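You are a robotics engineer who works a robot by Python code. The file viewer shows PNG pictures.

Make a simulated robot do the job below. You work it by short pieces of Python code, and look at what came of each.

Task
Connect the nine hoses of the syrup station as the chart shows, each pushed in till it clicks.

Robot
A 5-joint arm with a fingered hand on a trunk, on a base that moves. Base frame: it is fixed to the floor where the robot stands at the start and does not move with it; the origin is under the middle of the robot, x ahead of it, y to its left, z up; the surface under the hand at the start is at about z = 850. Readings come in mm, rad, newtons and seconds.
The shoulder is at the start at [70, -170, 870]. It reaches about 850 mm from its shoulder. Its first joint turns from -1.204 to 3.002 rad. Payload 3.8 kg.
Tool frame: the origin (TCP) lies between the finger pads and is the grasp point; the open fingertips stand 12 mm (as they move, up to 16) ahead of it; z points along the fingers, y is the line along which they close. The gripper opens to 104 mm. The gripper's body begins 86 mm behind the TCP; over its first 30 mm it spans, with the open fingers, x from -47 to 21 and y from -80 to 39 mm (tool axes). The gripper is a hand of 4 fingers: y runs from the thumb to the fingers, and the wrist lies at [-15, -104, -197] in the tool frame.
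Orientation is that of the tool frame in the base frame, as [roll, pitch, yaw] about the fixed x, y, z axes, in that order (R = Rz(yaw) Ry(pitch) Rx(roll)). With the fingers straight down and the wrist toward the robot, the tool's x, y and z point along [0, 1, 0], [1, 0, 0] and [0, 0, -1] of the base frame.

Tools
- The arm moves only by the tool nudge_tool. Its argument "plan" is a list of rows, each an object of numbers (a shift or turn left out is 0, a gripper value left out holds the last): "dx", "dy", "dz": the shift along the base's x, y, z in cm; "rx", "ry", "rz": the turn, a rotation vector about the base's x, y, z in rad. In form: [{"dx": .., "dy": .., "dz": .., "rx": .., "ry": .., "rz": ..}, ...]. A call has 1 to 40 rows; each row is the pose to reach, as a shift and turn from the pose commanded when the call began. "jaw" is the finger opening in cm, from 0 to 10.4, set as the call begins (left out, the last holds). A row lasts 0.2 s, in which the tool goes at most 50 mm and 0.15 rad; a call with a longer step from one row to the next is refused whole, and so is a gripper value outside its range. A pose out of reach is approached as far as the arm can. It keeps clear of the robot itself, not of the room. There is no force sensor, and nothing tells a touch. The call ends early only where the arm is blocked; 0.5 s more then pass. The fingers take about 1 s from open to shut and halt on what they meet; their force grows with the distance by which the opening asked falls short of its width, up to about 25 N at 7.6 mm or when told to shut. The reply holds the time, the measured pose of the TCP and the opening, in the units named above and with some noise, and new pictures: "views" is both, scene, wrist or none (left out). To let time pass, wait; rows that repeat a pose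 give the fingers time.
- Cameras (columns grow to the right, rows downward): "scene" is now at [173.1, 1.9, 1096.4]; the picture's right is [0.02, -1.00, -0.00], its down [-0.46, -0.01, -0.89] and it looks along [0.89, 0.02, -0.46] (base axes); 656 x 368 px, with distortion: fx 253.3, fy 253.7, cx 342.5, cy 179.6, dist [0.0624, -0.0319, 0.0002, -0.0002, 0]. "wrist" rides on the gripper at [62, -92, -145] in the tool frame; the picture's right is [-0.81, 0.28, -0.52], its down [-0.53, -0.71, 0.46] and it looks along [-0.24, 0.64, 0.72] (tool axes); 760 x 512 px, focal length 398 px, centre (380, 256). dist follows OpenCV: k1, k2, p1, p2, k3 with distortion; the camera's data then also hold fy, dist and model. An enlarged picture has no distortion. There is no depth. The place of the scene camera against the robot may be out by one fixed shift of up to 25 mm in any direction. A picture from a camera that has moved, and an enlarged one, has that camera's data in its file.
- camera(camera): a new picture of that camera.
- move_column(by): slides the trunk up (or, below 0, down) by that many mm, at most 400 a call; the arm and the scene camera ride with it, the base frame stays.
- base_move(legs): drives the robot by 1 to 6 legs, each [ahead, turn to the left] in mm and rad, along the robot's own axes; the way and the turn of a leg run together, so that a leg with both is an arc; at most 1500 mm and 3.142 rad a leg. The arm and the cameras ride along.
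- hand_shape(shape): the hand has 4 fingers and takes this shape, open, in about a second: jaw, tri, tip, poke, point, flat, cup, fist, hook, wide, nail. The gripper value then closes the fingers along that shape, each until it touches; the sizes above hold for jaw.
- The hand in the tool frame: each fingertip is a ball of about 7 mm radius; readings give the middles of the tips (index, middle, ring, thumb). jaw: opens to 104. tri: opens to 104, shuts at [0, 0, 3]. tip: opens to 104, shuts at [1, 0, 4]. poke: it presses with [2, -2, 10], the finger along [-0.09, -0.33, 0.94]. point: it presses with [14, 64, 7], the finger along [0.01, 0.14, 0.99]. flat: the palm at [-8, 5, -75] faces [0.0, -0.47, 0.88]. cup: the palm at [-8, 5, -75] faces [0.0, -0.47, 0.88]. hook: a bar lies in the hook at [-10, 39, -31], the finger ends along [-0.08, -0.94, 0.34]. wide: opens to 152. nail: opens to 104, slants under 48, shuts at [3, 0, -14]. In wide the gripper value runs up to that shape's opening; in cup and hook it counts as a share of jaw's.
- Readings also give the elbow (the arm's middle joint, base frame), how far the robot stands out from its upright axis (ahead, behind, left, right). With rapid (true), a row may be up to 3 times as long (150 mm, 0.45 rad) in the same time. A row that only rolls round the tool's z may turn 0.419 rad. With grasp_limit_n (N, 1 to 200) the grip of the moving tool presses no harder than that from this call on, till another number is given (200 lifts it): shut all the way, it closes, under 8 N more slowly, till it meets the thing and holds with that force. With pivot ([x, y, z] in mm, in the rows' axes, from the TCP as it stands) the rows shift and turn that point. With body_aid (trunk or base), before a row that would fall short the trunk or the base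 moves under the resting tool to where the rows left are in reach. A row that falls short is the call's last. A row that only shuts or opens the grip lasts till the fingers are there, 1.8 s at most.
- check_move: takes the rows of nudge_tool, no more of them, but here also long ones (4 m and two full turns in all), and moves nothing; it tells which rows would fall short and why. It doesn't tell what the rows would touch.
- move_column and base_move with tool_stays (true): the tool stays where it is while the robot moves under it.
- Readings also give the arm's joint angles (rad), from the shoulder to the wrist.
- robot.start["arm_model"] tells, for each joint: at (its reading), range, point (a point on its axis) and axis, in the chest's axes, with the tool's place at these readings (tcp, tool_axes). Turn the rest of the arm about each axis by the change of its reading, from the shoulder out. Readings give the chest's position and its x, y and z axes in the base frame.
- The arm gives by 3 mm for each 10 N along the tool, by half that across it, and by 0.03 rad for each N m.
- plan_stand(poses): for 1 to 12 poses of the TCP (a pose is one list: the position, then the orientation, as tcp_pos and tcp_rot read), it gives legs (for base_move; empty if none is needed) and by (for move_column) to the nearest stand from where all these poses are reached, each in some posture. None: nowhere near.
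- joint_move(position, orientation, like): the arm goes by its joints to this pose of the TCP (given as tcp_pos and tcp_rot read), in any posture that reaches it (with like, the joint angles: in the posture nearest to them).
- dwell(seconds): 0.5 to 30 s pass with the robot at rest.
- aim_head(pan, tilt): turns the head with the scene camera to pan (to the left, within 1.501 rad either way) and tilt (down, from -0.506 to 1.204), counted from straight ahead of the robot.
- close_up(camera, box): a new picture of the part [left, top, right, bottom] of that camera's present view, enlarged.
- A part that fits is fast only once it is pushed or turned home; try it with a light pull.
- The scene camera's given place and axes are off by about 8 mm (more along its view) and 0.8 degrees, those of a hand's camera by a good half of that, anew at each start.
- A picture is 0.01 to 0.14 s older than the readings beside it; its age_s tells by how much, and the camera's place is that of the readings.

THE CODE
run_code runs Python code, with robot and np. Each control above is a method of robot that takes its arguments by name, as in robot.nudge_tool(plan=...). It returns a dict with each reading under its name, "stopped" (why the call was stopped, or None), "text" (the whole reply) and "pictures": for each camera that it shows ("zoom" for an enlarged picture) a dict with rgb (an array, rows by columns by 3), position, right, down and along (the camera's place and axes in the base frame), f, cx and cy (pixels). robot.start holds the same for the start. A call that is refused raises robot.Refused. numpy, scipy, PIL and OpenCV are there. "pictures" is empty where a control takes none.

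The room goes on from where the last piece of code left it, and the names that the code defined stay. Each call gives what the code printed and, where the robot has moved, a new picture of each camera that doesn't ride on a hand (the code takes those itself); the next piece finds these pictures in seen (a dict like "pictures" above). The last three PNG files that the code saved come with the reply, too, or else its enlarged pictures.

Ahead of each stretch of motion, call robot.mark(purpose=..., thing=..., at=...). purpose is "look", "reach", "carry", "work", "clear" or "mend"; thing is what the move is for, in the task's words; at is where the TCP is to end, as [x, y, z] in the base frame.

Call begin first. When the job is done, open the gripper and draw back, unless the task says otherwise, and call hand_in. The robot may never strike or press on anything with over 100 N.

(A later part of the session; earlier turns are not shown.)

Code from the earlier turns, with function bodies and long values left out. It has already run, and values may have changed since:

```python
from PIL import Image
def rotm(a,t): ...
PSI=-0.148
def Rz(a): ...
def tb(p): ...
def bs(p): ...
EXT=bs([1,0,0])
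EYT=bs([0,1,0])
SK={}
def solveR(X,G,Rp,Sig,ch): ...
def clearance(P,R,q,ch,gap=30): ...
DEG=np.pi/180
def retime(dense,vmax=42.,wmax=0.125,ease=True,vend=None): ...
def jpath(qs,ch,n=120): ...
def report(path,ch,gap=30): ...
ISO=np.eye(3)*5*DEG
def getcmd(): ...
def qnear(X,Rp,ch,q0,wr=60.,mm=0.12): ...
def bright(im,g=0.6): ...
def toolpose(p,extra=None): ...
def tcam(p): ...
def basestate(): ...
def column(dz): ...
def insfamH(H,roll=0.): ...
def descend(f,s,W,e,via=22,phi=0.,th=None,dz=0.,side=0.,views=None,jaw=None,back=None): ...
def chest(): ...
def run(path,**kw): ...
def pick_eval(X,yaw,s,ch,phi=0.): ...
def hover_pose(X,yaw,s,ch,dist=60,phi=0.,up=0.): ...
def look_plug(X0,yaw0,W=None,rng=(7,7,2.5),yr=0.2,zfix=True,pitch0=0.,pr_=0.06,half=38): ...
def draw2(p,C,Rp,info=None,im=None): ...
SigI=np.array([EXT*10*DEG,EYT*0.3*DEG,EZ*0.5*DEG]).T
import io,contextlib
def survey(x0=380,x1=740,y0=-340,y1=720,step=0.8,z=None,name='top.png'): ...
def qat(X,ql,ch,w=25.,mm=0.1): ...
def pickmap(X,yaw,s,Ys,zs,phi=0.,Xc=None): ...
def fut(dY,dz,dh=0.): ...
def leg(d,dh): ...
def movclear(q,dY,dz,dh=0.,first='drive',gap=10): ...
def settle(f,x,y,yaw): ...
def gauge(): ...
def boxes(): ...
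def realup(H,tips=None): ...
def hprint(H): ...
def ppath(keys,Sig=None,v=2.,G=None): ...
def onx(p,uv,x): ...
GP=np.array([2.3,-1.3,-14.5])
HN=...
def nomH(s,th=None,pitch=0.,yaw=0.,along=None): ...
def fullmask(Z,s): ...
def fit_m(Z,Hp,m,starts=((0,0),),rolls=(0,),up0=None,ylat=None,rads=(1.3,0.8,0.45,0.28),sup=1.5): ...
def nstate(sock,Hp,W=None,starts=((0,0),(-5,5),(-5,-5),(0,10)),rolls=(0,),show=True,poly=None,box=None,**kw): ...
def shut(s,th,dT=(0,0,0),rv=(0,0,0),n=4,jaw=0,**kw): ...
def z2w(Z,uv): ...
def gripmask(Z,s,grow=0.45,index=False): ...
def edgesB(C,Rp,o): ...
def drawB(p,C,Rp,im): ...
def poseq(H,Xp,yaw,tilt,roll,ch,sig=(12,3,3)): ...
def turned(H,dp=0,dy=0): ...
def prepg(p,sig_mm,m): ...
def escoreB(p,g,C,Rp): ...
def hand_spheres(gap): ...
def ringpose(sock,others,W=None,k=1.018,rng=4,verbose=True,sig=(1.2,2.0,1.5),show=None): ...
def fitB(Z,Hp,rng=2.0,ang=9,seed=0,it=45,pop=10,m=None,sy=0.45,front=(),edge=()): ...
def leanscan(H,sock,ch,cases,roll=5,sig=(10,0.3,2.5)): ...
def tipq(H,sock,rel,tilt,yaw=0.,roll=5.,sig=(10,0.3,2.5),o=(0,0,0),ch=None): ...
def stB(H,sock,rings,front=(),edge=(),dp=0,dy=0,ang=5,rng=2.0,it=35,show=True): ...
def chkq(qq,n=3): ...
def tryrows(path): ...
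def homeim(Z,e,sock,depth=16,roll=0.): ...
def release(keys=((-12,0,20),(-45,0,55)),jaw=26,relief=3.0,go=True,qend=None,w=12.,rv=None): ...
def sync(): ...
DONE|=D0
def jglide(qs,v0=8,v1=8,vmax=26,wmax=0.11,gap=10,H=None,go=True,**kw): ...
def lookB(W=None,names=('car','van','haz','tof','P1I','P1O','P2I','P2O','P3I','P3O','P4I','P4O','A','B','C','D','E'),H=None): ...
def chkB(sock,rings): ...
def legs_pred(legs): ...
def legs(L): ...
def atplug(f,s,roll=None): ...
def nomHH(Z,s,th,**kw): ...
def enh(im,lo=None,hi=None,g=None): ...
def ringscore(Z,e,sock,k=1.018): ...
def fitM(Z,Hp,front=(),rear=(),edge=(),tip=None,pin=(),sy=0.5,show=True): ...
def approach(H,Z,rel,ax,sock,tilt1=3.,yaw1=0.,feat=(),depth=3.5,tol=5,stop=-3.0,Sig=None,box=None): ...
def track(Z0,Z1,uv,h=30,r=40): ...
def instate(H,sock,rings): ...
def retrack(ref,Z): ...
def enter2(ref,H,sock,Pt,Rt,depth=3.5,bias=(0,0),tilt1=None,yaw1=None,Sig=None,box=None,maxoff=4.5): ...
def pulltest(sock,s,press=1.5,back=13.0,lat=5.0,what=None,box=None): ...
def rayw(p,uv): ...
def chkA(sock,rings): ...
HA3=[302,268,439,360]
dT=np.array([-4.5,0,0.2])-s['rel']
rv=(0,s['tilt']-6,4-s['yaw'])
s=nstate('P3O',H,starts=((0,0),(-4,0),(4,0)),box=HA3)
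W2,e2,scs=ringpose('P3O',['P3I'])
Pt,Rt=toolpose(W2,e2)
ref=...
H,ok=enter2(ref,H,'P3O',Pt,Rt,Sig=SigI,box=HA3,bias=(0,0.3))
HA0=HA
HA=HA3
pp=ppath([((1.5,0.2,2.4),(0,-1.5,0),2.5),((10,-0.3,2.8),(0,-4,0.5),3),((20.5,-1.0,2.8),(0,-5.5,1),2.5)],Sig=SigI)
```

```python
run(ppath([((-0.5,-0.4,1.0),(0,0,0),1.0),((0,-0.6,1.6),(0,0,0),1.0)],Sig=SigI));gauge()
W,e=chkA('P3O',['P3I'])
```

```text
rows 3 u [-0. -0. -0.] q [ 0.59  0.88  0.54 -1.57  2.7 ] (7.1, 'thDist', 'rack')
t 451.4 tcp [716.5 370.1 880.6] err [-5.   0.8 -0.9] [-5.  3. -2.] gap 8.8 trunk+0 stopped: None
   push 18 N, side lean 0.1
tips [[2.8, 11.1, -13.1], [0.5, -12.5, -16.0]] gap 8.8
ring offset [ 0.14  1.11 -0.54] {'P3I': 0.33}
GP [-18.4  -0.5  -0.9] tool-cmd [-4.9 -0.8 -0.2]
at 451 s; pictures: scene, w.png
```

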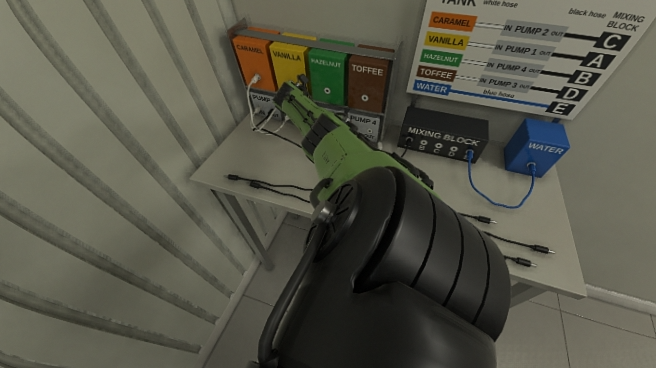

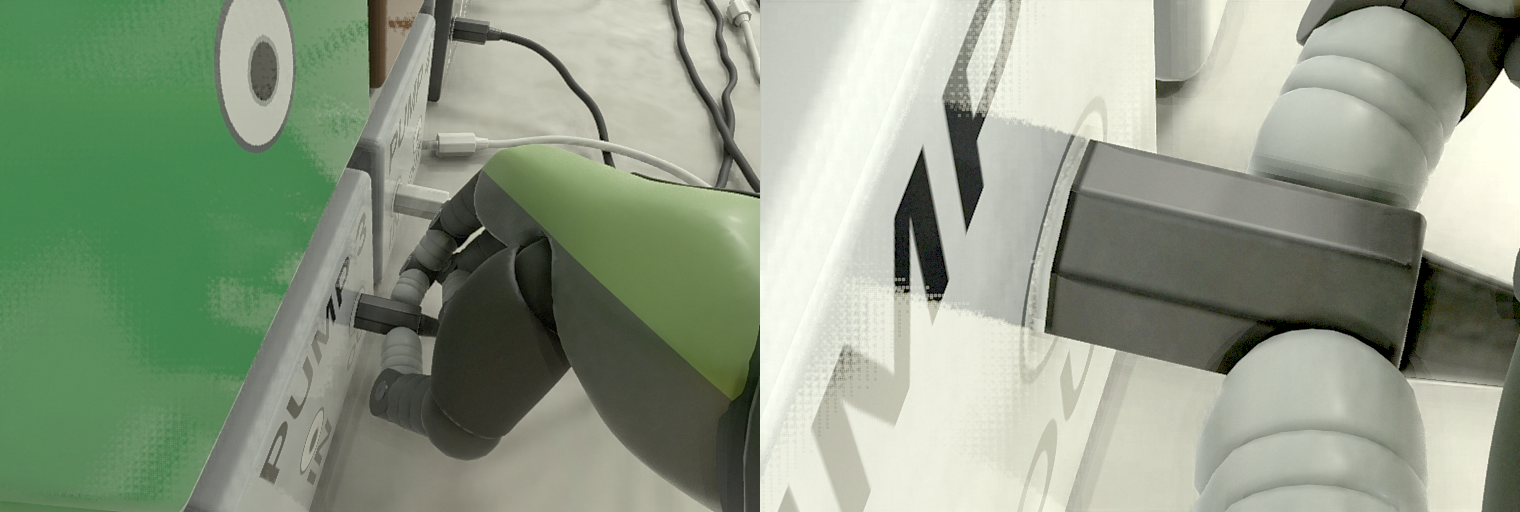

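```python
pulltest('P3O',1,press=1.2,back=12.5,lat=0.8)
```

```text
rows 1 u [0. 0. 0.] q [ 0.59  0.88  0.54 -1.57  2.69] (5.9, 'thDist', 'rack')
t 451.7 tcp [716.6 370.1 880.5] err [-6.   0.9 -1. ] [-5.  3. -2.] gap 8.9 trunk+0 stopped: None
   push 17 N, side lean -0.0
rows 4 u [-0.19 -0.   -0.  ] q [ 0.55  0.87  0.62 -1.64  2.71] (9.0, 'thDist', 'rack')
t 452.9 tcp [713.6 370.5 880.5] err [ 3.5  1.  -1. ] [ 7.  2. -1.] gap 7.2 trunk+0 stopped: None
   push -10 N, side lean 0.4
tips [[2.8, 11.1, -13.1], [2.3, -12.9, -15.3]] gap 7.2
at 453 s; pictures: scene, z.png
```

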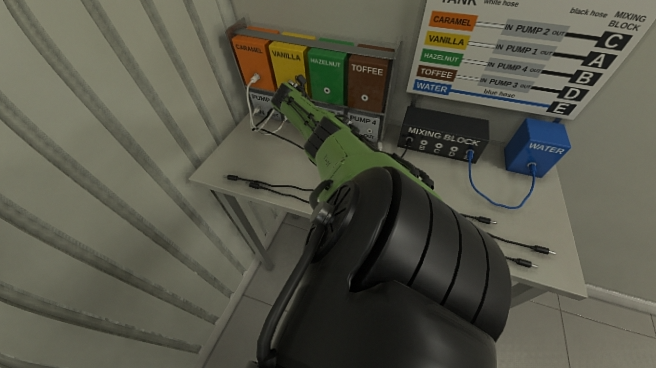

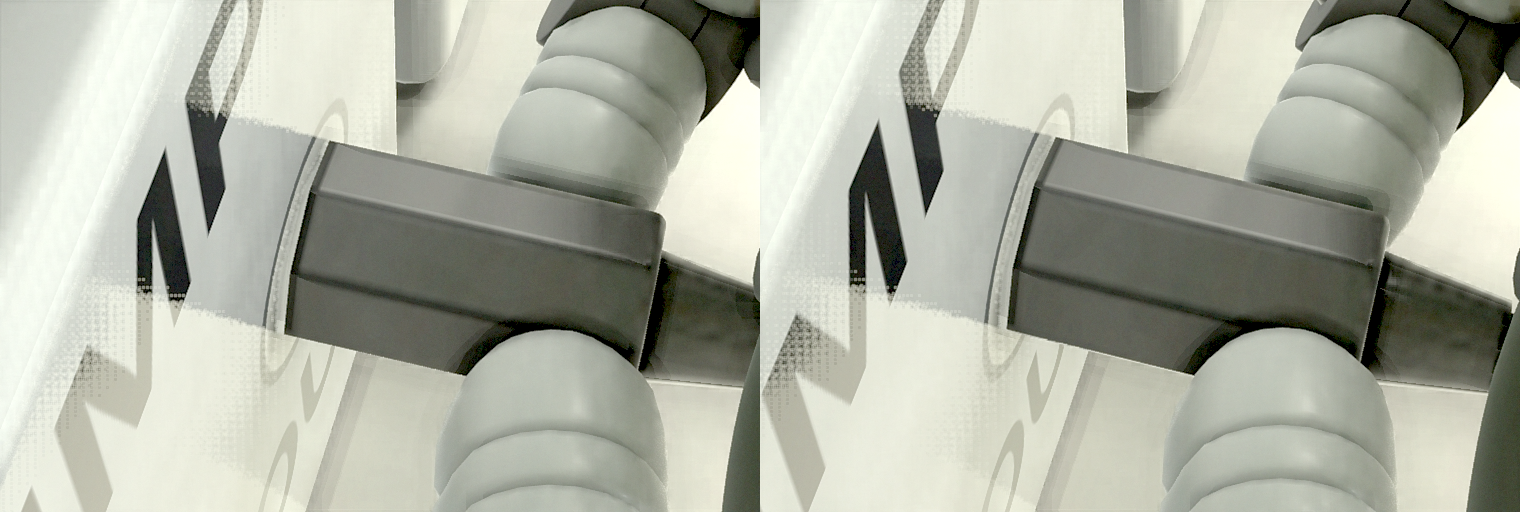

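```python
DONE.add('P3O');Hk=H
T=survey()
print(basestate(),chest()[0][2])
pickmap([442,592],92*DEG,1,range(0,211,30),range(1190,1371,30),phi=-1.5*DEG)
Hn=nomH(1,30*DEG,pitch=-9*DEG,yaw=2*DEG,along=7)
for ro in (15,20,25,30,35):
    R,_=insfamH(Hn,ro*DEG);R=rotm(-EYT,7*DEG)@R
    out=[]
    for d in (-10,3,16):
        P=SK['P2O']+EXT*(d-36)-R@GP;Hs=hand_spheres(9);C=tb_=(P+Hs[:,:3]@R.T)@Rz(PSI);res=[]
        for k,(lo,hi) in boxes().items():
            dd=np.maximum(np.array(lo)-C,C-np.array(hi));ds=np.linalg.norm(np.maximum(dd,0),axis=1)+np.minimum(dd.max(1),0)-Hs[:,3];i=np.argmin(ds);res.append((round(float(ds[i]),1),HN[i],k))
        out.append(sorted(res)[:2])
    print(ro,out)
```

```text
survey rings 4 [-0.7 -1.7 -0.5  2.1 -0.6 -0.9] pixel->table: X=740-0.8*v, Y=720-0.8*u
(np.float64(-18.50051431001189), np.float64(50.262719487360066), np.float64(0.004279138443288755)) 1288.4
         0   30   60   90  120  150  180  210
 1190    .  4.8  0.3  1.1  5.6    .    .    .
 1220    .    .  3.8  0.3  0.4  1.9    .    .
 1250    .    .    .  4.7  1.3  0.1  0.0    .
 1280    .    .    .    .  7.9  4.4  2.8  2.3
 1310    .    .    .    .    .    .    .  9.9
 1340    .    .    .    .    .    .    .    .
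 1370    .    .    .    .    .    .    .    .
15 [[(11.2, 'thIP', 'bootP2I'), (20.7, 'thIP', 'plugP2I')], [(10.9, 'thIP', 'plugP2I'), (11.2, 'thIP', 'bootP2I')], [(6.3, 'thIP', 'plugP2I'), (11.2, 'thIP', 'bootP2I')]]
20 [[(14.5, 'thIP', 'bootP2I'), (22.8, 'thIP', 'plugP2I')], [(13.7, 'thIP', 'plugP2I'), (14.5, 'thIP', 'bootP2I')], [(9.5, 'thIP', 'plugP2I'), (14.3, 'heel', 'bootvan')]]
25 [[(17.8, 'thIP', 'bootP2I'), (25.1, 'thIP', 'plugP2I')], [(16.7, 'thIP', 'plugP2I'), (17.8, 'thIP', 'bootP2I')], [(12.8, 'thIP', 'plugP2I'), (15.0, 'idxDIP', 'rack')]]
30 [[(21.1, 'thIP', 'bootP2I'), (27.6, 'thIP', 'plugP2I')], [(19.7, 'thIP', 'plugP2I'), (21.1, 'thIP', 'bootP2I')], [(14.8, 'idxDIP', 'rack'), (16.2, 'thIP', 'plugP2I')]]
35 [[(24.4, 'thIP', 'bootP2I'), (27.8, 'ringPIP', 'table')], [(22.8, 'thIP', 'plugP2I'), (24.4, 'thBase', 'bootvan')], [(14.5, 'idxDIP', 'rack'), (18.8, 'thBase', 'bootvan')]]
at 453 s; pictures: top.png
```

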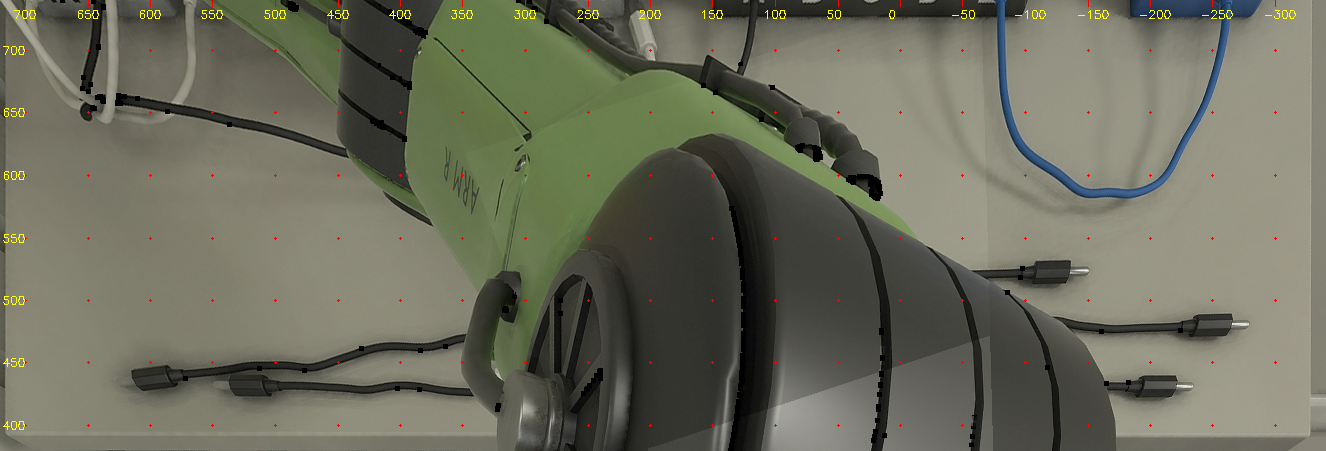

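```python
for dh in (0,-5,-10,-15):
  for dY in (-10,15,40,65):
    for dz in (-100,-70,-40):
        ch=fut(dY,dz,dh*DEG);a=pick_eval([438,597],96*DEG,1,ch,-1.5*DEG)
        L=leanscan(Hn,'P2O',ch,[(-10,6),(3,5),(17,8)],roll=30)
        if L.count('none')==0:print(dh,dY,dz,None if a is None else (round(a['cost'],1),a['th'],a['dev'][1]),L)
```

```text
0 -10 -100 (np.float64(0.2), np.float64(30.1), np.float64(0.3)) r 25 y-0.1 q3 0.83 m 0.18 cl 18 | r 26 y-0.1 q3 0.74 m 0.21 cl 16 | r 28 y-0.1 q3 0.74 m 0.19 cl 13
0 -10 -70 (np.float64(2.8), np.float64(30.1), np.float64(1.2)) r 25 y-0.1 q3 0.77 m 0.15 cl 18 | r 26 y-0.1 q3 0.67 m 0.19 cl 17 | r 28 y-0.0 q3 0.67 m 0.16 cl 13
0 -10 -40 (np.float64(8.7), np.float64(29.7), np.float64(2.2)) r 26 y-0.1 q3 0.70 m 0.13 cl 19 | r 27 y-0.1 q3 0.59 m 0.16 cl 18 | r 30 y-0.0 q3 0.59 m 0.13 cl 13
0 15 -100 (np.float64(0.7), np.float64(30.0), np.float64(-0.6)) r 20 y-0.3 q3 0.89 m 0.20 cl 14 | r 21 y-0.3 q3 0.80 m 0.24 cl 14 | r 23 y-0.2 q3 0.80 m 0.21 cl 11
0 15 -70 (np.float64(0.3), np.float64(29.8), np.float64(0.4)) r 20 y-0.3 q3 0.83 m 0.17 cl 15 | r 21 y-0.2 q3 0.74 m 0.21 cl 14 | r 23 y-0.2 q3 0.73 m 0.17 cl 12
0 15 -40 (np.float64(4.0), np.float64(29.2), np.float64(1.5)) r 21 y-0.2 q3 0.76 m 0.14 cl 15 | r 22 y-0.2 q3 0.66 m 0.18 cl 14 | r 25 y-0.1 q3 0.66 m 0.14 cl 12
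0 40 -100 (np.float64(4.4), np.float64(31.2), np.float64(-1.6)) r 15 y-0.4 q3 0.94 m 0.17 cl 11 | r 16 y-0.4 q3 0.86 m 0.22 cl 11 | r 18 y-0.3 q3 0.85 m 0.22 cl  8
0 40 -70 (np.float64(0.2), np.float64(30.3), np.float64(-0.4)) r 15 y-0.4 q3 0.88 m 0.19 cl 12 | r 16 y-0.4 q3 0.79 m 0.23 cl 11 | r 19 y-0.3 q3 0.79 m 0.19 cl  8
0 40 -40 (np.float64(1.3), np.float64(29.1), np.float64(0.9)) r 16 y-0.3 q3 0.81 m 0.16 cl 12 | r 17 y-0.3 q3 0.72 m 0.19 cl 12 | r 20 y-0.3 q3 0.72 m 0.16 cl  9
0 65 -100 (np.float64(9.6), np.float64(35.0), np.float64(-2.1)) r 10 y-0.5 q3 0.98 m 0.10 cl  8 | r 11 y-0.5 q3 0.90 m 0.15 cl  8 | r 13 y-0.5 q3 0.89 m 0.22 cl  5
0 65 -70 (np.float64(1.8), np.float64(31.9), np.float64(-1.0)) r 11 y-0.5 q3 0.92 m 0.18 cl  8 | r 11 y-0.5 q3 0.84 m 0.23 cl  8 | r 14 y-0.4 q3 0.83 m 0.21 cl  5
0 65 -40 (np.float64(0.1), np.float64(29.5), np.float64(0.3)) r 12 y-0.5 q3 0.86 m 0.18 cl  9 | r 12 y-0.5 q3 0.77 m 0.21 cl  9 | r 15 y-0.4 q3 0.77 m 0.17 cl  6
-5 -10 -100 (np.float64(10.6), np.float64(32.1), np.float64(2.1)) r 31 y 0.0 q3 0.90 m 0.17 cl 22 | r 31 y 0.0 q3 0.81 m 0.20 cl 20 | r 34 y 0.1 q3 0.81 m 0.18 cl 13
-5 -10 -70 (np.float64(17.6), np.float64(32.0), np.float64(2.8)) r 31 y 0.0 q3 0.85 m 0.14 cl 22 | r 32 y 0.0 q3 0.74 m 0.17 cl 20 | r 34 y 0.1 q3 0.74 m 0.15 cl 13
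-5 -10 -40 (np.float64(26.7), np.float64(31.8), np.float64(3.5)) r 32 y 0.1 q3 0.78 m 0.11 cl 23 | r 33 y 0.1 q3 0.67 m 0.15 cl 20 | r 35 y 0.1 q3 0.67 m 0.12 cl 13
-5 15 -100 (np.float64(4.8), np.float64(31.2), np.float64(1.5)) r 26 y-0.1 q3 0.97 m 0.19 cl 19 | r 27 y-0.1 q3 0.88 m 0.22 cl 17 | r 29 y-0.0 q3 0.88 m 0.19 cl 13
-5 15 -70 (np.float64(10.7), np.float64(31.1), np.float64(2.2)) r 27 y-0.1 q3 0.91 m 0.16 cl 19 | r 27 y-0.1 q3 0.82 m 0.19 cl 17 | r 29 y-0.0 q3 0.82 m 0.16 cl 13
-5 15 -40 (np.float64(19.1), np.float64(30.8), np.float64(3.0)) r 27 y-0.1 q3 0.85 m 0.13 cl 20 | r 28 y-0.1 q3 0.75 m 0.16 cl 18 | r 30 y 0.0 q3 0.75 m 0.13 cl 13
-5 40 -100 (np.float64(1.2), np.float64(30.4), np.float64(0.8)) r 22 y-0.2 q3 1.03 m 0.20 cl 16 | r 22 y-0.2 q3 0.95 m 0.24 cl 14 | r 24 y-0.1 q3 0.94 m 0.21 cl 12
-5 40 -70 (np.float64(5.5), np.float64(30.3), np.float64(1.7)) r 22 y-0.2 q3 0.97 m 0.17 cl 16 | r 22 y-0.2 q3 0.89 m 0.21 cl 15 | r 25 y-0.1 q3 0.88 m 0.18 cl 12
-5 40 -40 (np.float64(12.8), np.float64(29.9), np.float64(2.6)) r 23 y-0.2 q3 0.91 m 0.14 cl 16 | r 23 y-0.2 q3 0.82 m 0.18 cl 15 | r 26 y-0.1 q3 0.82 m 0.15 cl 13
-5 65 -100 (np.float64(0.0), np.float64(30.0), np.float64(0.0)) r 17 y-0.3 q3 1.08 m 0.13 cl 13 | r 17 y-0.3 q3 1.00 m 0.17 cl 12 | r 20 y-0.3 q3 0.99 m 0.23 cl  9
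-5 65 -70 (np.float64(2.0), np.float64(29.8), np.float64(1.0)) r 18 y-0.3 q3 1.03 m 0.19 cl 13 | r 18 y-0.3 q3 0.95 m 0.23 cl 12 | r 20 y-0.2 q3 0.94 m 0.19 cl 10
-5 65 -40 (np.float64(7.9), np.float64(29.2), np.float64(2.1)) r 18 y-0.3 q3 0.97 m 0.16 cl 14 | r 19 y-0.3 q3 0.88 m 0.19 cl 12 | r 21 y-0.2 q3 0.88 m 0.16 cl 10
-10 -10 -100 (np.float64(30.0), np.float64(35.0), np.float64(3.2)) r 37 y 0.2 q3 0.95 m 0.16 cl 26 | r 37 y 0.2 q3 0.86 m 0.19 cl 23 | r 39 y 0.3 q3 0.85 m 0.17 cl 12
-10 -10 -70 (np.float64(38.1), np.float64(34.9), np.float64(3.7)) r 38 y 0.2 q3 0.90 m 0.13 cl 26 | r 38 y 0.2 q3 0.79 m 0.17 cl 23 | r 40 y 0.3 q3 0.79 m 0.14 cl 12
-10 15 -100 (np.float64(21.5), np.float64(33.9), np.float64(2.8)) r 33 y 0.1 q3 1.03 m 0.17 cl 23 | r 33 y 0.1 q3 0.94 m 0.20 cl 20 | r 35 y 0.1 q3 0.94 m 0.18 cl 13
-10 15 -70 (np.float64(29.6), np.float64(33.8), np.float64(3.3)) r 33 y 0.1 q3 0.98 m 0.14 cl 23 | r 33 y 0.1 q3 0.88 m 0.18 cl 20 | r 36 y 0.1 q3 0.88 m 0.16 cl 13
-10 15 -40 (np.float64(39.1), np.float64(33.8), np.float64(3.9)) r 34 y 0.1 q3 0.92 m 0.12 cl 24 | r 34 y 0.1 q3 0.82 m 0.15 cl 21 | r 37 y 0.2 q3 0.81 m 0.13 cl 13
-10 40 -100 (np.float64(14.2), np.float64(32.8), np.float64(2.4)) r 29 y-0.0 q3 1.10 m 0.19 cl 20 | r 29 y-0.0 q3 1.01 m 0.22 cl 18 | r 31 y 0.0 q3 1.01 m 0.20 cl 13
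-10 40 -70 (np.float64(22.0), np.float64(32.7), np.float64(3.0)) r 29 y-0.0 q3 1.05 m 0.16 cl 20 | r 29 y-0.0 q3 0.96 m 0.19 cl 18 | r 31 y 0.0 q3 0.96 m 0.17 cl 13
-10 40 -40 (np.float64(31.5), np.float64(32.6), np.float64(3.6)) r 30 y-0.0 q3 0.99 m 0.13 cl 21 | r 30 y-0.0 q3 0.90 m 0.17 cl 19 | r 32 y 0.1 q3 0.90 m 0.14 cl 13
-10 65 -100 (np.float64(8.2), np.float64(31.8), np.float64(1.9)) r 24 y-0.1 q3 1.16 m 0.17 cl 17 | r 24 y-0.1 q3 1.08 m 0.21 cl 16 | r 26 y-0.1 q3 1.07 m 0.21 cl 13
-10 65 -70 (np.float64(15.4), np.float64(31.7), np.float64(2.6)) r 25 y-0.1 q3 1.11 m 0.18 cl 18 | r 25 y-0.1 q3 1.03 m 0.21 cl 16 | r 27 y-0.1 q3 1.02 m 0.18 cl 13
-10 65 -40 (np.float64(24.8), np.float64(31.5), np.float64(3.4)) r 25 y-0.1 q3 1.06 m 0.14 cl 18 | r 25 y-0.1 q3 0.97 m 0.18 cl 16 | r 28 y-0.1 q3 0.97 m 0.15 cl 13
-15 -10 -100 (np.float64(51.6), np.float64(38.2), np.float64(3.7)) r 43 y 0.4 q3 0.98 m 0.15 cl 25 | r 43 y 0.4 q3 0.88 m 0.18 cl 26 | r 45 y 0.4 q3 0.88 m 0.17 cl 12
-15 15 -100 (np.float64(42.7), np.float64(37.1), np.float64(3.5)) r 39 y 0.2 q3 1.07 m 0.16 cl 27 | r 39 y 0.2 q3 0.98 m 0.20 cl 24 | r 41 y 0.3 q3 0.98 m 0.18 cl 12
-15 15 -70 (np.float64(50.3), np.float64(37.1), np.float64(3.8)) r 40 y 0.3 q3 1.02 m 0.14 cl 27 | r 39 y 0.2 q3 0.92 m 0.17 cl 24 | r 42 y 0.3 q3 0.92 m 0.16 cl 12
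-15 15 -40 (np.float64(58.5), np.float64(37.2), np.float64(4.2)) r 40 y 0.3 q3 0.96 m 0.12 cl 26 | r 40 y 0.3 q3 0.86 m 0.15 cl 25 | r 43 y 0.3 q3 0.85 m 0.13 cl 12
-15 40 -100 (np.float64(34.3), np.float64(36.0), np.float64(3.2)) r 35 y 0.1 q3 1.15 m 0.18 cl 25 | r 35 y 0.1 q3 1.06 m 0.21 cl 21 | r 37 y 0.2 q3 1.06 m 0.19 cl 13
-15 40 -70 (np.float64(42.2), np.float64(36.0), np.float64(3.6)) r 36 y 0.1 q3 1.10 m 0.15 cl 25 | r 35 y 0.1 q3 1.01 m 0.19 cl 22 | r 38 y 0.2 q3 1.01 m 0.16 cl 13
-15 40 -40 (np.float64(51.0), np.float64(36.1), np.float64(4.1)) r 37 y 0.2 q3 1.05 m 0.13 cl 26 | r 36 y 0.1 q3 0.95 m 0.16 cl 22 | r 39 y 0.2 q3 0.95 m 0.14 cl 13
-15 65 -100 (np.float64(26.5), np.float64(34.9), np.float64(2.9)) r 31 y 0.0 q3 1.22 m 0.19 cl 22 | r 31 y 0.0 q3 1.14 m 0.23 cl 20 | r 33 y 0.1 q3 1.13 m 0.20 cl 13
-15 65 -70 (np.float64(34.7), np.float64(34.9), np.float64(3.4)) r 32 y 0.0 q3 1.17 m 0.16 cl 22 | r 31 y 0.0 q3 1.09 m 0.20 cl 20 | r 34 y 0.1 q3 1.08 m 0.17 cl 13
-15 65 -40 (np.float64(44.0), np.float64(35.0), np.float64(3.9)) r 33 y 0.1 q3 1.12 m 0.14 cl 23 | r 32 y 0.0 q3 1.03 m 0.17 cl 20 | r 35 y 0.1 q3 1.03 m 0.15 cl 13
at 453 s; pictures: none, as the robot has not moved
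```

```python
chn=fut(-25,-100)
print(leanscan(Hn,'P2O',chn,[(-10,6),(3,5),(17,8)],roll=30),pick_eval([438,597],96*DEG,1,chn,-1.5*DEG))
hv,fin=hover_pose([438,597],96*DEG,1,chn,dist=30,phi=-1.5*DEG,up=22)
print(hv['q'].round(2),tb(hv['X']).round(0),fin['q'].round(2),(fin['u']*[3,1,1.5]).round(1),movclear(hv['q'],-25,-100))
pth=release(keys=((-12,0,20),(-55,5,62),(-150,60,95)),qend=hv['q'],go=False,jaw=24)
```

```text
r 28 y-0.1 q3 0.80 m 0.17 cl 20 | r 29 y-0.0 q3 0.70 m 0.20 cl 18 | r 31 y 0.0 q3 0.70 m 0.18 cl 13 {'cost': np.float64(1.4323328087882168), 'th': np.float64(30.5), 'dev': array([-0.5,  0.8,  1.3]), 'q': array([ 0.28,  0.62,  1.67, -1.39,  1.63]), 'cl': (4.7, 'thDist', 'table')}
[ 0.31  0.66  1.79 -1.59  1.62] [440. 576. 906.] [ 0.28  0.62  1.67 -1.39  1.63] [-0.5  0.8  1.3] (32.1, 'elbow', 'table')
rows 31 min clear (-0.3, 'cam', 'rack') min margin 0.06
   [708. 370. 895.] [ 0.56  0.87  0.6  -1.62  2.7 ] theta 30 [-0.01 -1.   -0.09] (-4.5, 'ringKn', 'bootP3O')
   [704. 370. 902.] [ 0.56  0.87  0.63 -1.66  2.68] theta 30 [-0.01 -1.   -0.07] (2.7, 'ringKn', 'bootP3O')
   [692. 370. 920.] [ 0.54  0.88  0.72 -1.79  2.62] theta 27 [ 0.01 -1.   -0.  ] (24.1, 'midKn', 'bootP3O')
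   [675. 372. 940.] [ 0.55  0.89  0.78 -1.92  2.54] theta 23 [ 0.02 -1.    0.05] (35.6, 'cam', 'rack')
   [668. 373. 947.] [ 0.68  0.89  0.64 -1.95  2.47] theta 16 [-0.03 -1.    0.05] (20.9, 'cam', 'rack')
   [660. 374. 952.] [ 0.81  0.89  0.48 -1.95  2.42] theta 9 [-0.08 -1.    0.03] (7.6, 'cam', 'rack')
   [649. 377. 959.] [ 0.94  0.9   0.33 -1.95  2.34] theta 2 [-0.09 -1.    0.01] (0.3, 'cam', 'rack')
   [633. 382. 966.] [ 1.06  0.91  0.21 -1.95  2.25] theta -6 [-0.08 -1.   -0.02] (-0.3, 'cam', 'rack')
   [618. 390. 972.] [ 1.14  0.91  0.12 -1.95  2.15] theta -13 [-0.04 -1.   -0.06] (4.6, 'cam', 'rack')
   [609. 395. 975.] [ 1.17  0.91  0.09 -1.95  2.02] theta -18 [ 0.05 -0.99 -0.1 ] (10.6, 'cam', 'rack')
   [605. 399. 977.] [ 1.18  0.91  0.09 -1.95  1.89] theta -23 [ 0.15 -0.98 -0.14] (16.8, 'cam', 'rack')
   [599. 403. 978.] [ 1.18  0.91  0.09 -1.95  1.75] theta -27 [ 0.25 -0.95 -0.19] (24.9, 'cam', 'rack')
   [593. 407. 980.] [ 1.19  0.9   0.09 -1.95  1.62] theta -32 [ 0.34 -0.91 -0.24] (34.8, 'cam', 'rack')
   [586. 413. 982.] [ 1.19  0.89  0.09 -1.95  1.49] theta -36 [ 0.42 -0.86 -0.3 ] (46.7, 'cam', 'rack')
   [578. 420. 984.] [ 1.2   0.88  0.09 -1.95  1.37] theta -39 [ 0.49 -0.79 -0.36] (52.6, 'wrist', 'rack')
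   [568. 428. 986.] [ 1.21  0.87  0.09 -1.95  1.25] theta -43 [ 0.55 -0.72 -0.42] (59.1, 'wrist', 'rack')
   [556. 439. 988.] [ 1.23  0.84  0.09 -1.95  1.14] theta -45 [ 0.6  -0.64 -0.48] (62.6, 'palm', 'bootvan')
   [541. 454. 991.] [ 1.24  0.81  0.09 -1.95  1.03] theta -47 [ 0.64 -0.55 -0.54] (56.7, 'palm', 'bootvan')
   [517. 479. 995.] [ 1.27  0.76  0.09 -1.95  0.97] theta -48 [ 0.66 -0.46 -0.59] (62.8, 'palm', 'bootvan')
   [494. 508. 999.] [ 1.3   0.7   0.09 -1.95  1.04] theta -47 [ 0.67 -0.45 -0.59] (84.7, 'palm', 'bootvan')
   [ 477.  531. 1002.] [ 1.32  0.66  0.09 -1.95  1.2 ] theta -45 [ 0.66 -0.52 -0.55] (85.0, 'cam', 'left')
   [ 464.  553. 1004.] [ 1.3   0.62  0.16 -1.95  1.2 ] theta -43 [ 0.69 -0.47 -0.54] (65.2, 'cam', 'left')
   [ 456.  570. 1004.] [ 1.26  0.59  0.25 -1.95  1.11] theta -40 [ 0.75 -0.35 -0.56] (50.2, 'cam', 'left')
   [ 450.  583. 1004.] [ 1.22  0.56  0.36 -1.95  1.02] theta -37 [ 0.79 -0.22 -0.56] (40.3, 'cam', 'left')
   [ 447.  593. 1004.] [ 1.17  0.55  0.48 -1.95  0.92] theta -34 [ 0.82 -0.09 -0.56] (35.9, 'cam', 'left')
   [ 446.  594. 1005.] [ 1.06  0.56  0.63 -1.9   1.  ] theta -30 [ 0.86 -0.05 -0.5 ] (48.8, 'cam', 'left')
   [ 445.  595. 1006.] [ 0.96  0.57  0.79 -1.86  1.09] theta -26 [ 0.9  -0.   -0.44] (62.6, 'cam', 'left')
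   [ 445.  596. 1007.] [ 0.86  0.59  0.95 -1.82  1.17] theta -22 [ 0.93  0.03 -0.38] (77.0, 'cam', 'left')
   [ 444.  597. 1007.] [ 0.76  0.6   1.11 -1.77  1.25] theta -18 [ 0.95  0.06 -0.3 ] (91.7, 'cam', 'left')
   [ 443.  598. 1007.] [ 0.66  0.61  1.26 -1.73  1.34] theta -14 [ 0.97  0.08 -0.23] (106.5, 'cam', 'left')
   [ 442.  599. 1007.] [ 0.55  0.63  1.42 -1.69  1.42] theta -10 [ 0.99  0.09 -0.15] (121.1, 'cam', 'left')
   [ 441.  600. 1007.] [ 0.45  0.64  1.58 -1.64  1.5 ] theta -5 [ 0.99  0.09 -0.07] (135.2, 'cam', 'left')
   [ 441.  601. 1007.] [ 0.35  0.65  1.73 -1.6   1.59] theta -1 [1.   0.08 0.01] (132.8, 'elbow', 'table')
   [ 440.  601. 1006.] [ 0.31  0.66  1.79 -1.59  1.62] theta -0 [1.   0.08 0.04] (129.4, 'elbow', 'table')
would fall short: row 27, 28, 29, 30, 31, 32, 33, 34, 35 (row 27: the arm is stretched; short by 1.0 mm and 0.105 rad; another posture of the arm reaches the last pose; w
at 453 s; pictures: scene
```

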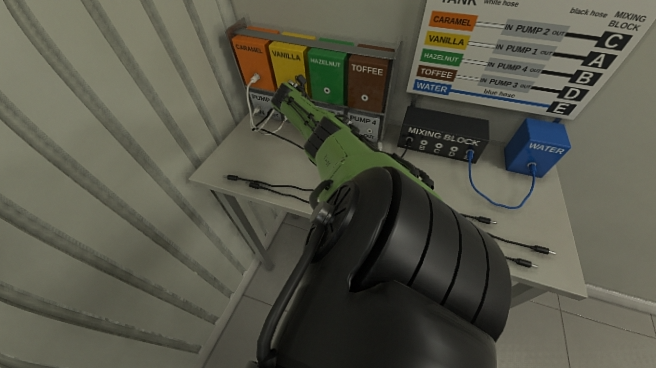

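```python
def release2(keys,qs,relief=3.0,jaw=24,go=False,vmax=38,wmax=0.14):
    ch=chest();Pc,Rc=getcmd();X0=Pc+Rc@GP+relief*EXT;h=solveR(X0,GP,Rc,ISO,ch);X0t=tb(X0);ql=h['q'];mid=[]
    for k in keys:
        ql=qnear(bs(X0t+k),Rc,ch,ql,wr=40,mm=0.12)['q'];mid.append(ql)
    dense=jpath([h['q']]+mid+list(qs),ch,n=120);P0,P1=dense[0]['P'],dense[-1]['P']
    for d_ in dense:d_['v']=min(vmax,np.linalg.norm(d_['P']-P0)*0.6+10,np.linalg.norm(d_['P']-P1)*0.6+20)
    path=[h,h]+retime(dense,wmax=wmax);report(path[4:],ch,jaw)
    if go:return run(path,jaw=jaw)
    for s_ in path[1:]:print('  ',tb(s_['P']+s_['R']@GP).round(0),s_['q'].round(2),'theta %.0f'%(np.arcsin(s_['R'][:,2]@EXT)/DEG),clearance(s_['P'],s_['R'],s_['q'],ch,jaw))
    print(tryrows(path));return path
pth=release2([(-12,0,20),(-40,2,52)],[hv['q']])
```

```text
rows 17 min clear (9.2, 'cam', 'rack') min margin 0.12
   [708. 370. 895.] [ 0.56  0.87  0.6  -1.62  2.7 ] theta 30 (-4.5, 'ringKn', 'bootP3O')
   [705. 371. 900.] [ 0.54  0.87  0.64 -1.66  2.71] theta 31 (0.3, 'ringKn', 'bootP3O')
   [696. 370. 915.] [ 0.52  0.88  0.72 -1.76  2.71] theta 31 (17.3, 'midKn', 'bootP3O')
   [686. 366. 929.] [ 0.63  0.88  0.63 -1.84  2.69] theta 26 (19.1, 'cam', 'rack')
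   [673. 373. 944.] [ 0.78  0.89  0.5  -1.88  2.64] theta 19 (9.2, 'cam', 'rack')
   [669. 385. 944.] [ 0.79  0.88  0.51 -1.89  2.52] theta 15 (12.5, 'cam', 'rack')
   [664. 406. 946.] [ 0.77  0.86  0.57 -1.88  2.42] theta 13 (23.6, 'cam', 'rack')
   [658. 430. 948.] [ 0.75  0.84  0.65 -1.86  2.32] theta 12 (31.7, 'thBase', 'bootvan')
   [651. 454. 951.] [ 0.73  0.83  0.74 -1.85  2.24] theta 11 (34.5, 'thBase', 'bootvan')
   [642. 477. 955.] [ 0.7   0.81  0.83 -1.83  2.17] theta 10 (46.8, 'thMP', 'bootvan')
   [630. 499. 959.] [ 0.66  0.79  0.93 -1.81  2.1 ] theta 9 (45.7, 'palm', 'bootvan')
   [615. 520. 963.] [ 0.63  0.77  1.03 -1.78  2.03] theta 8 (38.5, 'idxPIP', 'bootvan')
   [598. 539. 968.] [ 0.59  0.76  1.13 -1.76  1.96] theta 8 (38.2, 'idxPIP', 'bootvan')
   [578. 556. 972.] [ 0.55  0.74  1.24 -1.73  1.9 ] theta 7 (52.0, 'idxPIP', 'bootvan')
   [556. 571. 978.] [ 0.5   0.72  1.34 -1.71  1.84] theta 6 (74.1, 'idxPIP', 'bootvan')
   [531. 583. 984.] [ 0.46  0.71  1.45 -1.68  1.79] theta 4 (100.7, 'idxPIP', 'bootvan')
   [503. 593. 990.] [ 0.41  0.69  1.56 -1.65  1.73] theta 3 (129.0, 'cam', 'left')
   [473. 599. 998.] [ 0.36  0.68  1.67 -1.62  1.67] theta 2 (137.8, 'elbow', 'table')
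   [ 447.  601. 1005.] [ 0.32  0.66  1.77 -1.59  1.63] theta 0 (131.0, 'elbow', 'table')
   [ 440.  601. 1006.] [ 0.31  0.66  1.79 -1.59  1.62] theta -0 (129.4, 'elbow', 'table')
every row is in reach
at 453 s; pictures: scene
```

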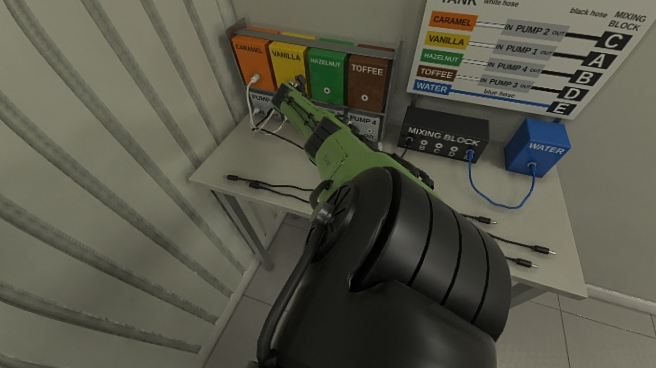

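```python
ch=chest()
qb=qat([660,374,955],np.array([0.22,0.92,1.22,-1.9,2.65]),ch);qc=qat([535,465,992],np.array([0.12,0.85,1.75,-1.85,2.15]),ch);print(qb.round(2),qc.round(2))
pth=release2([(-12,0,20)],[qb,qc,hv['q']])
```

```text
[ 0.12  0.95  1.35 -1.91  2.66] [ 0.06  0.91  1.85 -1.91  2.14]
rows 16 min clear (30.8, 'ringKn', 'bootP3O') min margin 0.10
   [708. 370. 895.] [ 0.56  0.87  0.6  -1.62  2.7 ] theta 30 (-4.5, 'ringKn', 'bootP3O')
   [705. 370. 900.] [ 0.55  0.87  0.63 -1.66  2.71] theta 30 (0.3, 'ringKn', 'bootP3O')
   [696. 370. 915.] [ 0.52  0.88  0.72 -1.76  2.71] theta 31 (17.5, 'midKn', 'bootP3O')
   [693. 369. 930.] [ 0.43  0.89  0.88 -1.82  2.71] theta 34 (30.8, 'ringKn', 'bootP3O')
   [689. 360. 938.] [ 0.3   0.92  1.03 -1.87  2.7 ] theta 36 (33.3, 'idxDIP', 'rack')
   [680. 357. 945.] [ 0.19  0.94  1.19 -1.9   2.68] theta 38 (39.9, 'idxDIP', 'rack')
   [662. 374. 954.] [ 0.12  0.95  1.34 -1.91  2.66] theta 38 (54.0, 'idxDIP', 'rack')
   [640. 400. 965.] [ 0.1   0.95  1.46 -1.91  2.61] theta 36 (69.8, 'idxDIP', 'bootP3O')
   [616. 423. 975.] [ 0.09  0.94  1.58 -1.91  2.53] theta 33 (88.5, 'idxDIP', 'bootP3O')
   [591. 441. 983.] [ 0.08  0.94  1.67 -1.91  2.45] theta 29 (107.4, 'thDist', 'bootvan')
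   [567. 454. 991.] [ 0.07  0.93  1.76 -1.91  2.35] theta 25 (107.2, 'idxDIP', 'bootvan')
   [546. 463. 994.] [ 0.06  0.92  1.83 -1.91  2.23] theta 21 (113.6, 'idxDIP', 'bootvan')
   [532. 466. 989.] [ 0.06  0.9   1.85 -1.9   2.1 ] theta 18 (120.3, 'idxDIP', 'bootvan')
   [516. 485. 983.] [ 0.1   0.86  1.85 -1.86  1.97] theta 14 (122.7, 'idxPIP', 'bootvan')
   [496. 514. 984.] [ 0.15  0.81  1.84 -1.79  1.86] theta 10 (127.6, 'thDist', 'table')
   [477. 544. 989.] [ 0.2   0.76  1.83 -1.72  1.77] theta 6 (133.4, 'thDist', 'table')
   [458. 573. 997.] [ 0.26  0.71  1.81 -1.65  1.69] theta 3 (131.9, 'elbow', 'table')
   [ 444.  596. 1004.] [ 0.3   0.67  1.79 -1.6   1.63] theta 0 (129.7, 'elbow', 'table')
   [ 440.  601. 1006.] [ 0.31  0.66  1.79 -1.59  1.62] theta -0 (129.4, 'elbow', 'table')
every row is in reach
at 453 s; pictures: scene
```

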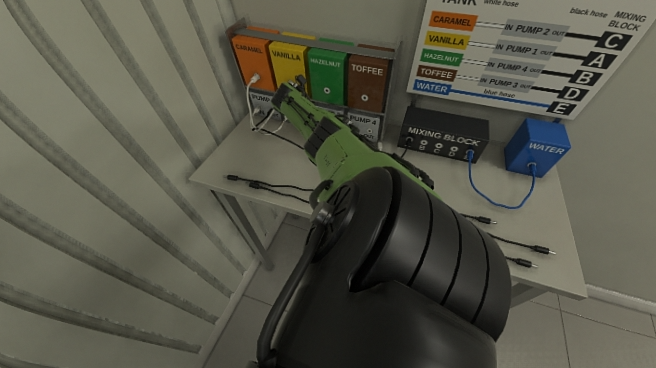

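```python
qa=qat([682,371,936],np.array([0.36,0.9,0.98,-1.86,2.7]),ch);qc=qat([535,478,988],np.array([0.12,0.85,1.78,-1.85,2.15]),ch)
with contextlib.redirect_stdout(io.StringIO()) as so:pth=release2([(-12,0,20)],[qa,qb,qc,hv['q']])
print([tb(p_['P']+p_['R']@GP).round(0).tolist() for p_ in pth],so.getvalue().split('\n')[0])
THING='black hose plug to PUMP 2 OUT'
robot.mark(purpose='reach',thing=THING,at=[float(v) for v in hv['P']])
r=run(pth,jaw=24)
if r is not None:
    leg(-25,0);column(-100);sync()
    f=look_plug([438,597],96*DEG)
    Image.fromarray(np.hstack([bright(f['W']['rgb']),f['im']])).save('w.png')
```

```text
[[708.0, 370.0, 895.0], [708.0, 370.0, 895.0], [705.0, 370.0, 900.0], [696.0, 370.0, 915.0], [687.0, 370.0, 929.0], [681.0, 371.0, 938.0], [676.0, 362.0, 943.0], [664.0, 371.0, 952.0], [645.0, 398.0, 965.0], [622.0, 423.0, 975.0], [598.0, 444.0, 983.0], [573.0, 461.0, 990.0], [550.0, 473.0, 993.0], [533.0, 479.0, 986.0], [517.0, 493.0, 978.0], [498.0, 519.0, 979.0], [478.0, 547.0, 985.0], [459.0, 575.0, 995.0], [444.0, 596.0, 1004.0], [440.0, 601.0, 1006.0]] rows 16 min clear (31.0, 'midKn', 'bootP3O') min margin 0.10
t 457.3 tcp [441.5 606.3 991.3] err [-0.2  0.3 -1.3] [1. 1. 1.] gap 25.2 trunk+0 stopped: None
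   push -1 N, side lean -0.1
t 458.7 base [-16.603  21.97    0.004] tcp [441.3 581.2 991.1] tcp-cmd (array([-1.5,  0.8, -1.4]), array([-0.,  1.,  2.])) gap 25.2 None
t 460.4 chest z 1189.9 tcp [442.3 581.5 892.9] tcp-cmd (array([-1.3,  1.7,  0. ]), array([ 2., -0.,  1.])) None
cmd drift [-1.3  0.6 -0.9]
W140  P2O:0.80(1.0,-0.4) P3I:0.84(1.0,-0.2)
W140 rings 2 extra [ 0.7 -0.3 -2.1 -0.1 -0.2  0.4] cost 0.7
plug at [436.8 593.6 858.4] yaw 98.5 pitch 1.0 roll 4.0 score 1.23
at 460 s; pictures: scene, w.png
```

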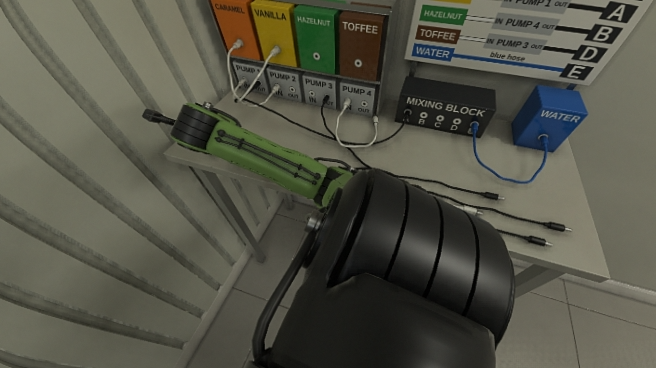

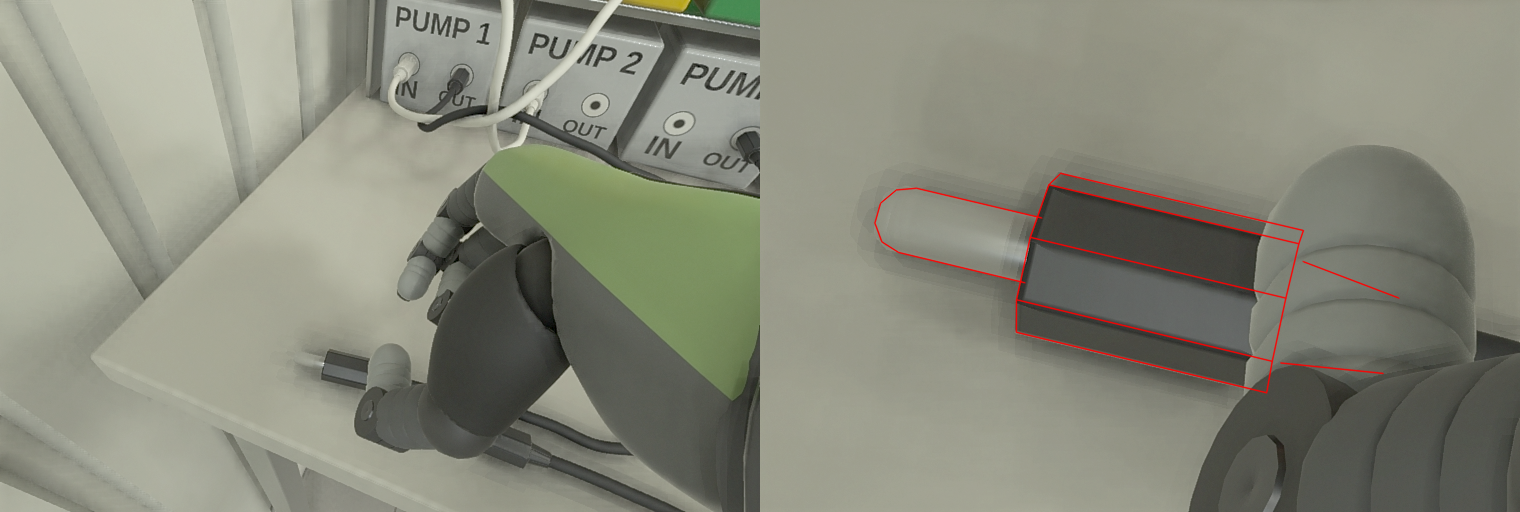

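```python
settle(f,436.8,593.6,98.5*DEG)
robot.mark(purpose='reach',thing=THING,at=[float(v) for v in f['C']])
th,r=descend(f,1,f['W'],f['e'],via=18,phi=-1.5*DEG,th=31*DEG,dz=0.4,side=0,jaw=24)
HA=HA0
W,e=atplug(f,1)
```

```text
theta 31.1 dev [-0.   0.1  0.1] off [ 0.8 -1.   1.1] q [ 0.25  0.62  1.68 -1.36  1.62]
rows 4 min clear (3.5, 'thDist', 'table') min margin 0.48
t 461.7 tcp [435.9 595.2 844.2] err [-1.7  0.9 -0. ] [ 3. -1.  1.] gap 25.3 trunk+0 stopped: None
   push 2 N, side lean -0.5
W141 
W141 rings 0 extra [ 0.3 -0.3 -0.3 -0.1  0.2 -0.3] cost 0.0
tips rel plug (along,left,z): [[-4.4, -19.0, 0.2], [-4.7, 21.0, -1.0]]
tips [[2.1, 19.3, -14.2], [1.9, -20.8, -14.2]] gap 25.3
at 462 s; pictures: scene, w.png
```

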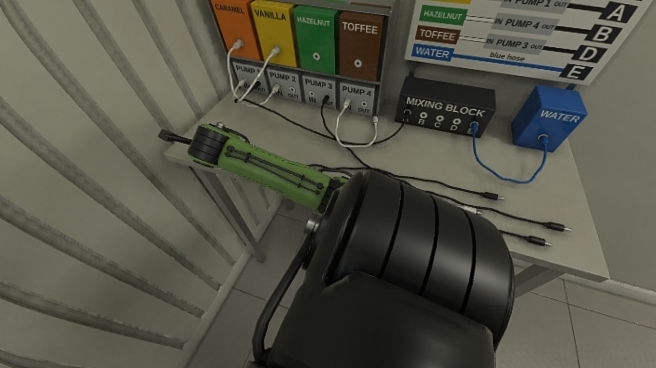

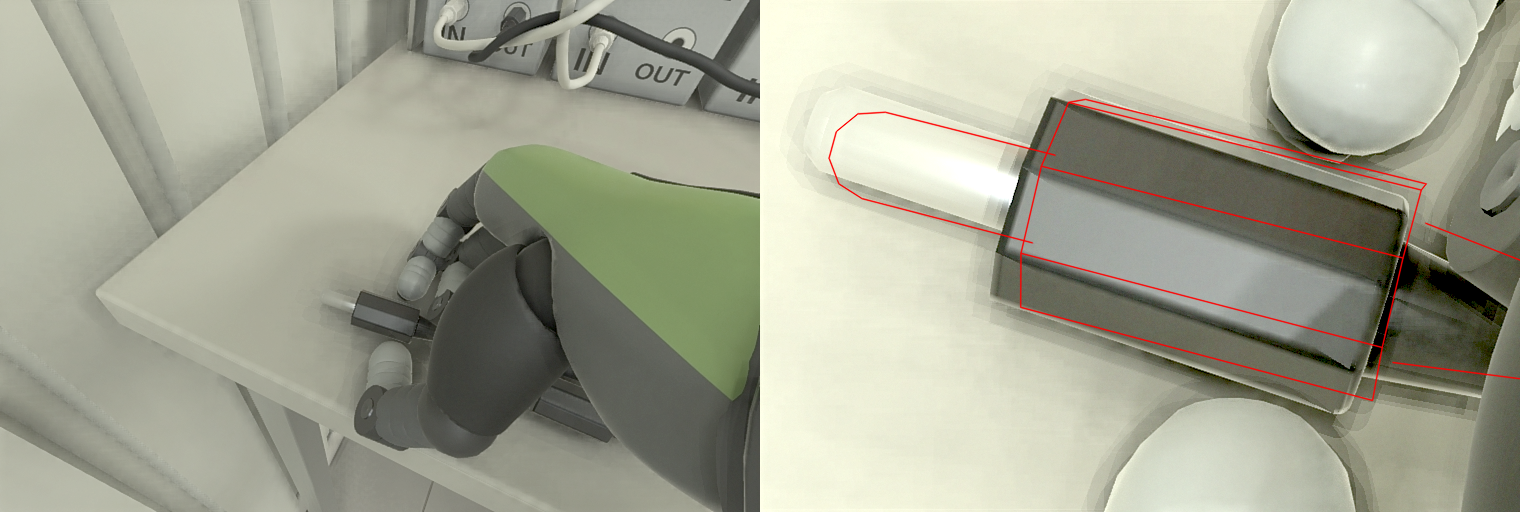

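```python
Z=shut(1,th,dT=(0.3,0,0),rv=(0,0,-2))
H=fit_m(Z,nomHH(Z,1,th),fullmask(Z,1),starts=((0,0),(-5,5),(-5,-5)),rolls=(0,22));hprint(H);realup(H)
Image.fromarray(np.hstack([draw2(tcam(Z),H['C'],H['R'],H['info'],im=enh(Z['rgb'])),enh(Z['rgb'])])).save('w.png')
T=survey()
```

```text
u [ 1.5 -0.2  1.5]
t 463.1 tcp [437.  595.4 844.7] err [-0.9  0.7  0.3] [-3. -0. -1.] gap 9.3 trunk+0 stopped: None
   push 1 N, side lean -0.1
tips [[3.0, 10.6, -13.4], [3.2, -14.3, -16.3]] gap 9.3
merits [np.float64(11.9), np.float64(9.2), np.float64(7.3), np.float64(4.7), np.float64(4.0), np.float64(2.2)]
in hand: along,side,up [5.41 0.97 1.57] pitch,yaw,roll [ -6.6   2.  -12.8] merit 11.9 tip [34.1 -3.3 -1.1]
tips rel. plug (along, side, up): index [ -4.9 -12.7  -1.6] thumb [-5.1 12.2  1. ]
survey rings 8 [-0.9 -1.9 -0.9  2.2 -0.5 -0.6] pixel->table: X=740-0.8*v, Y=720-0.8*u
at 463 s; pictures: scene, w.png, top.png
```

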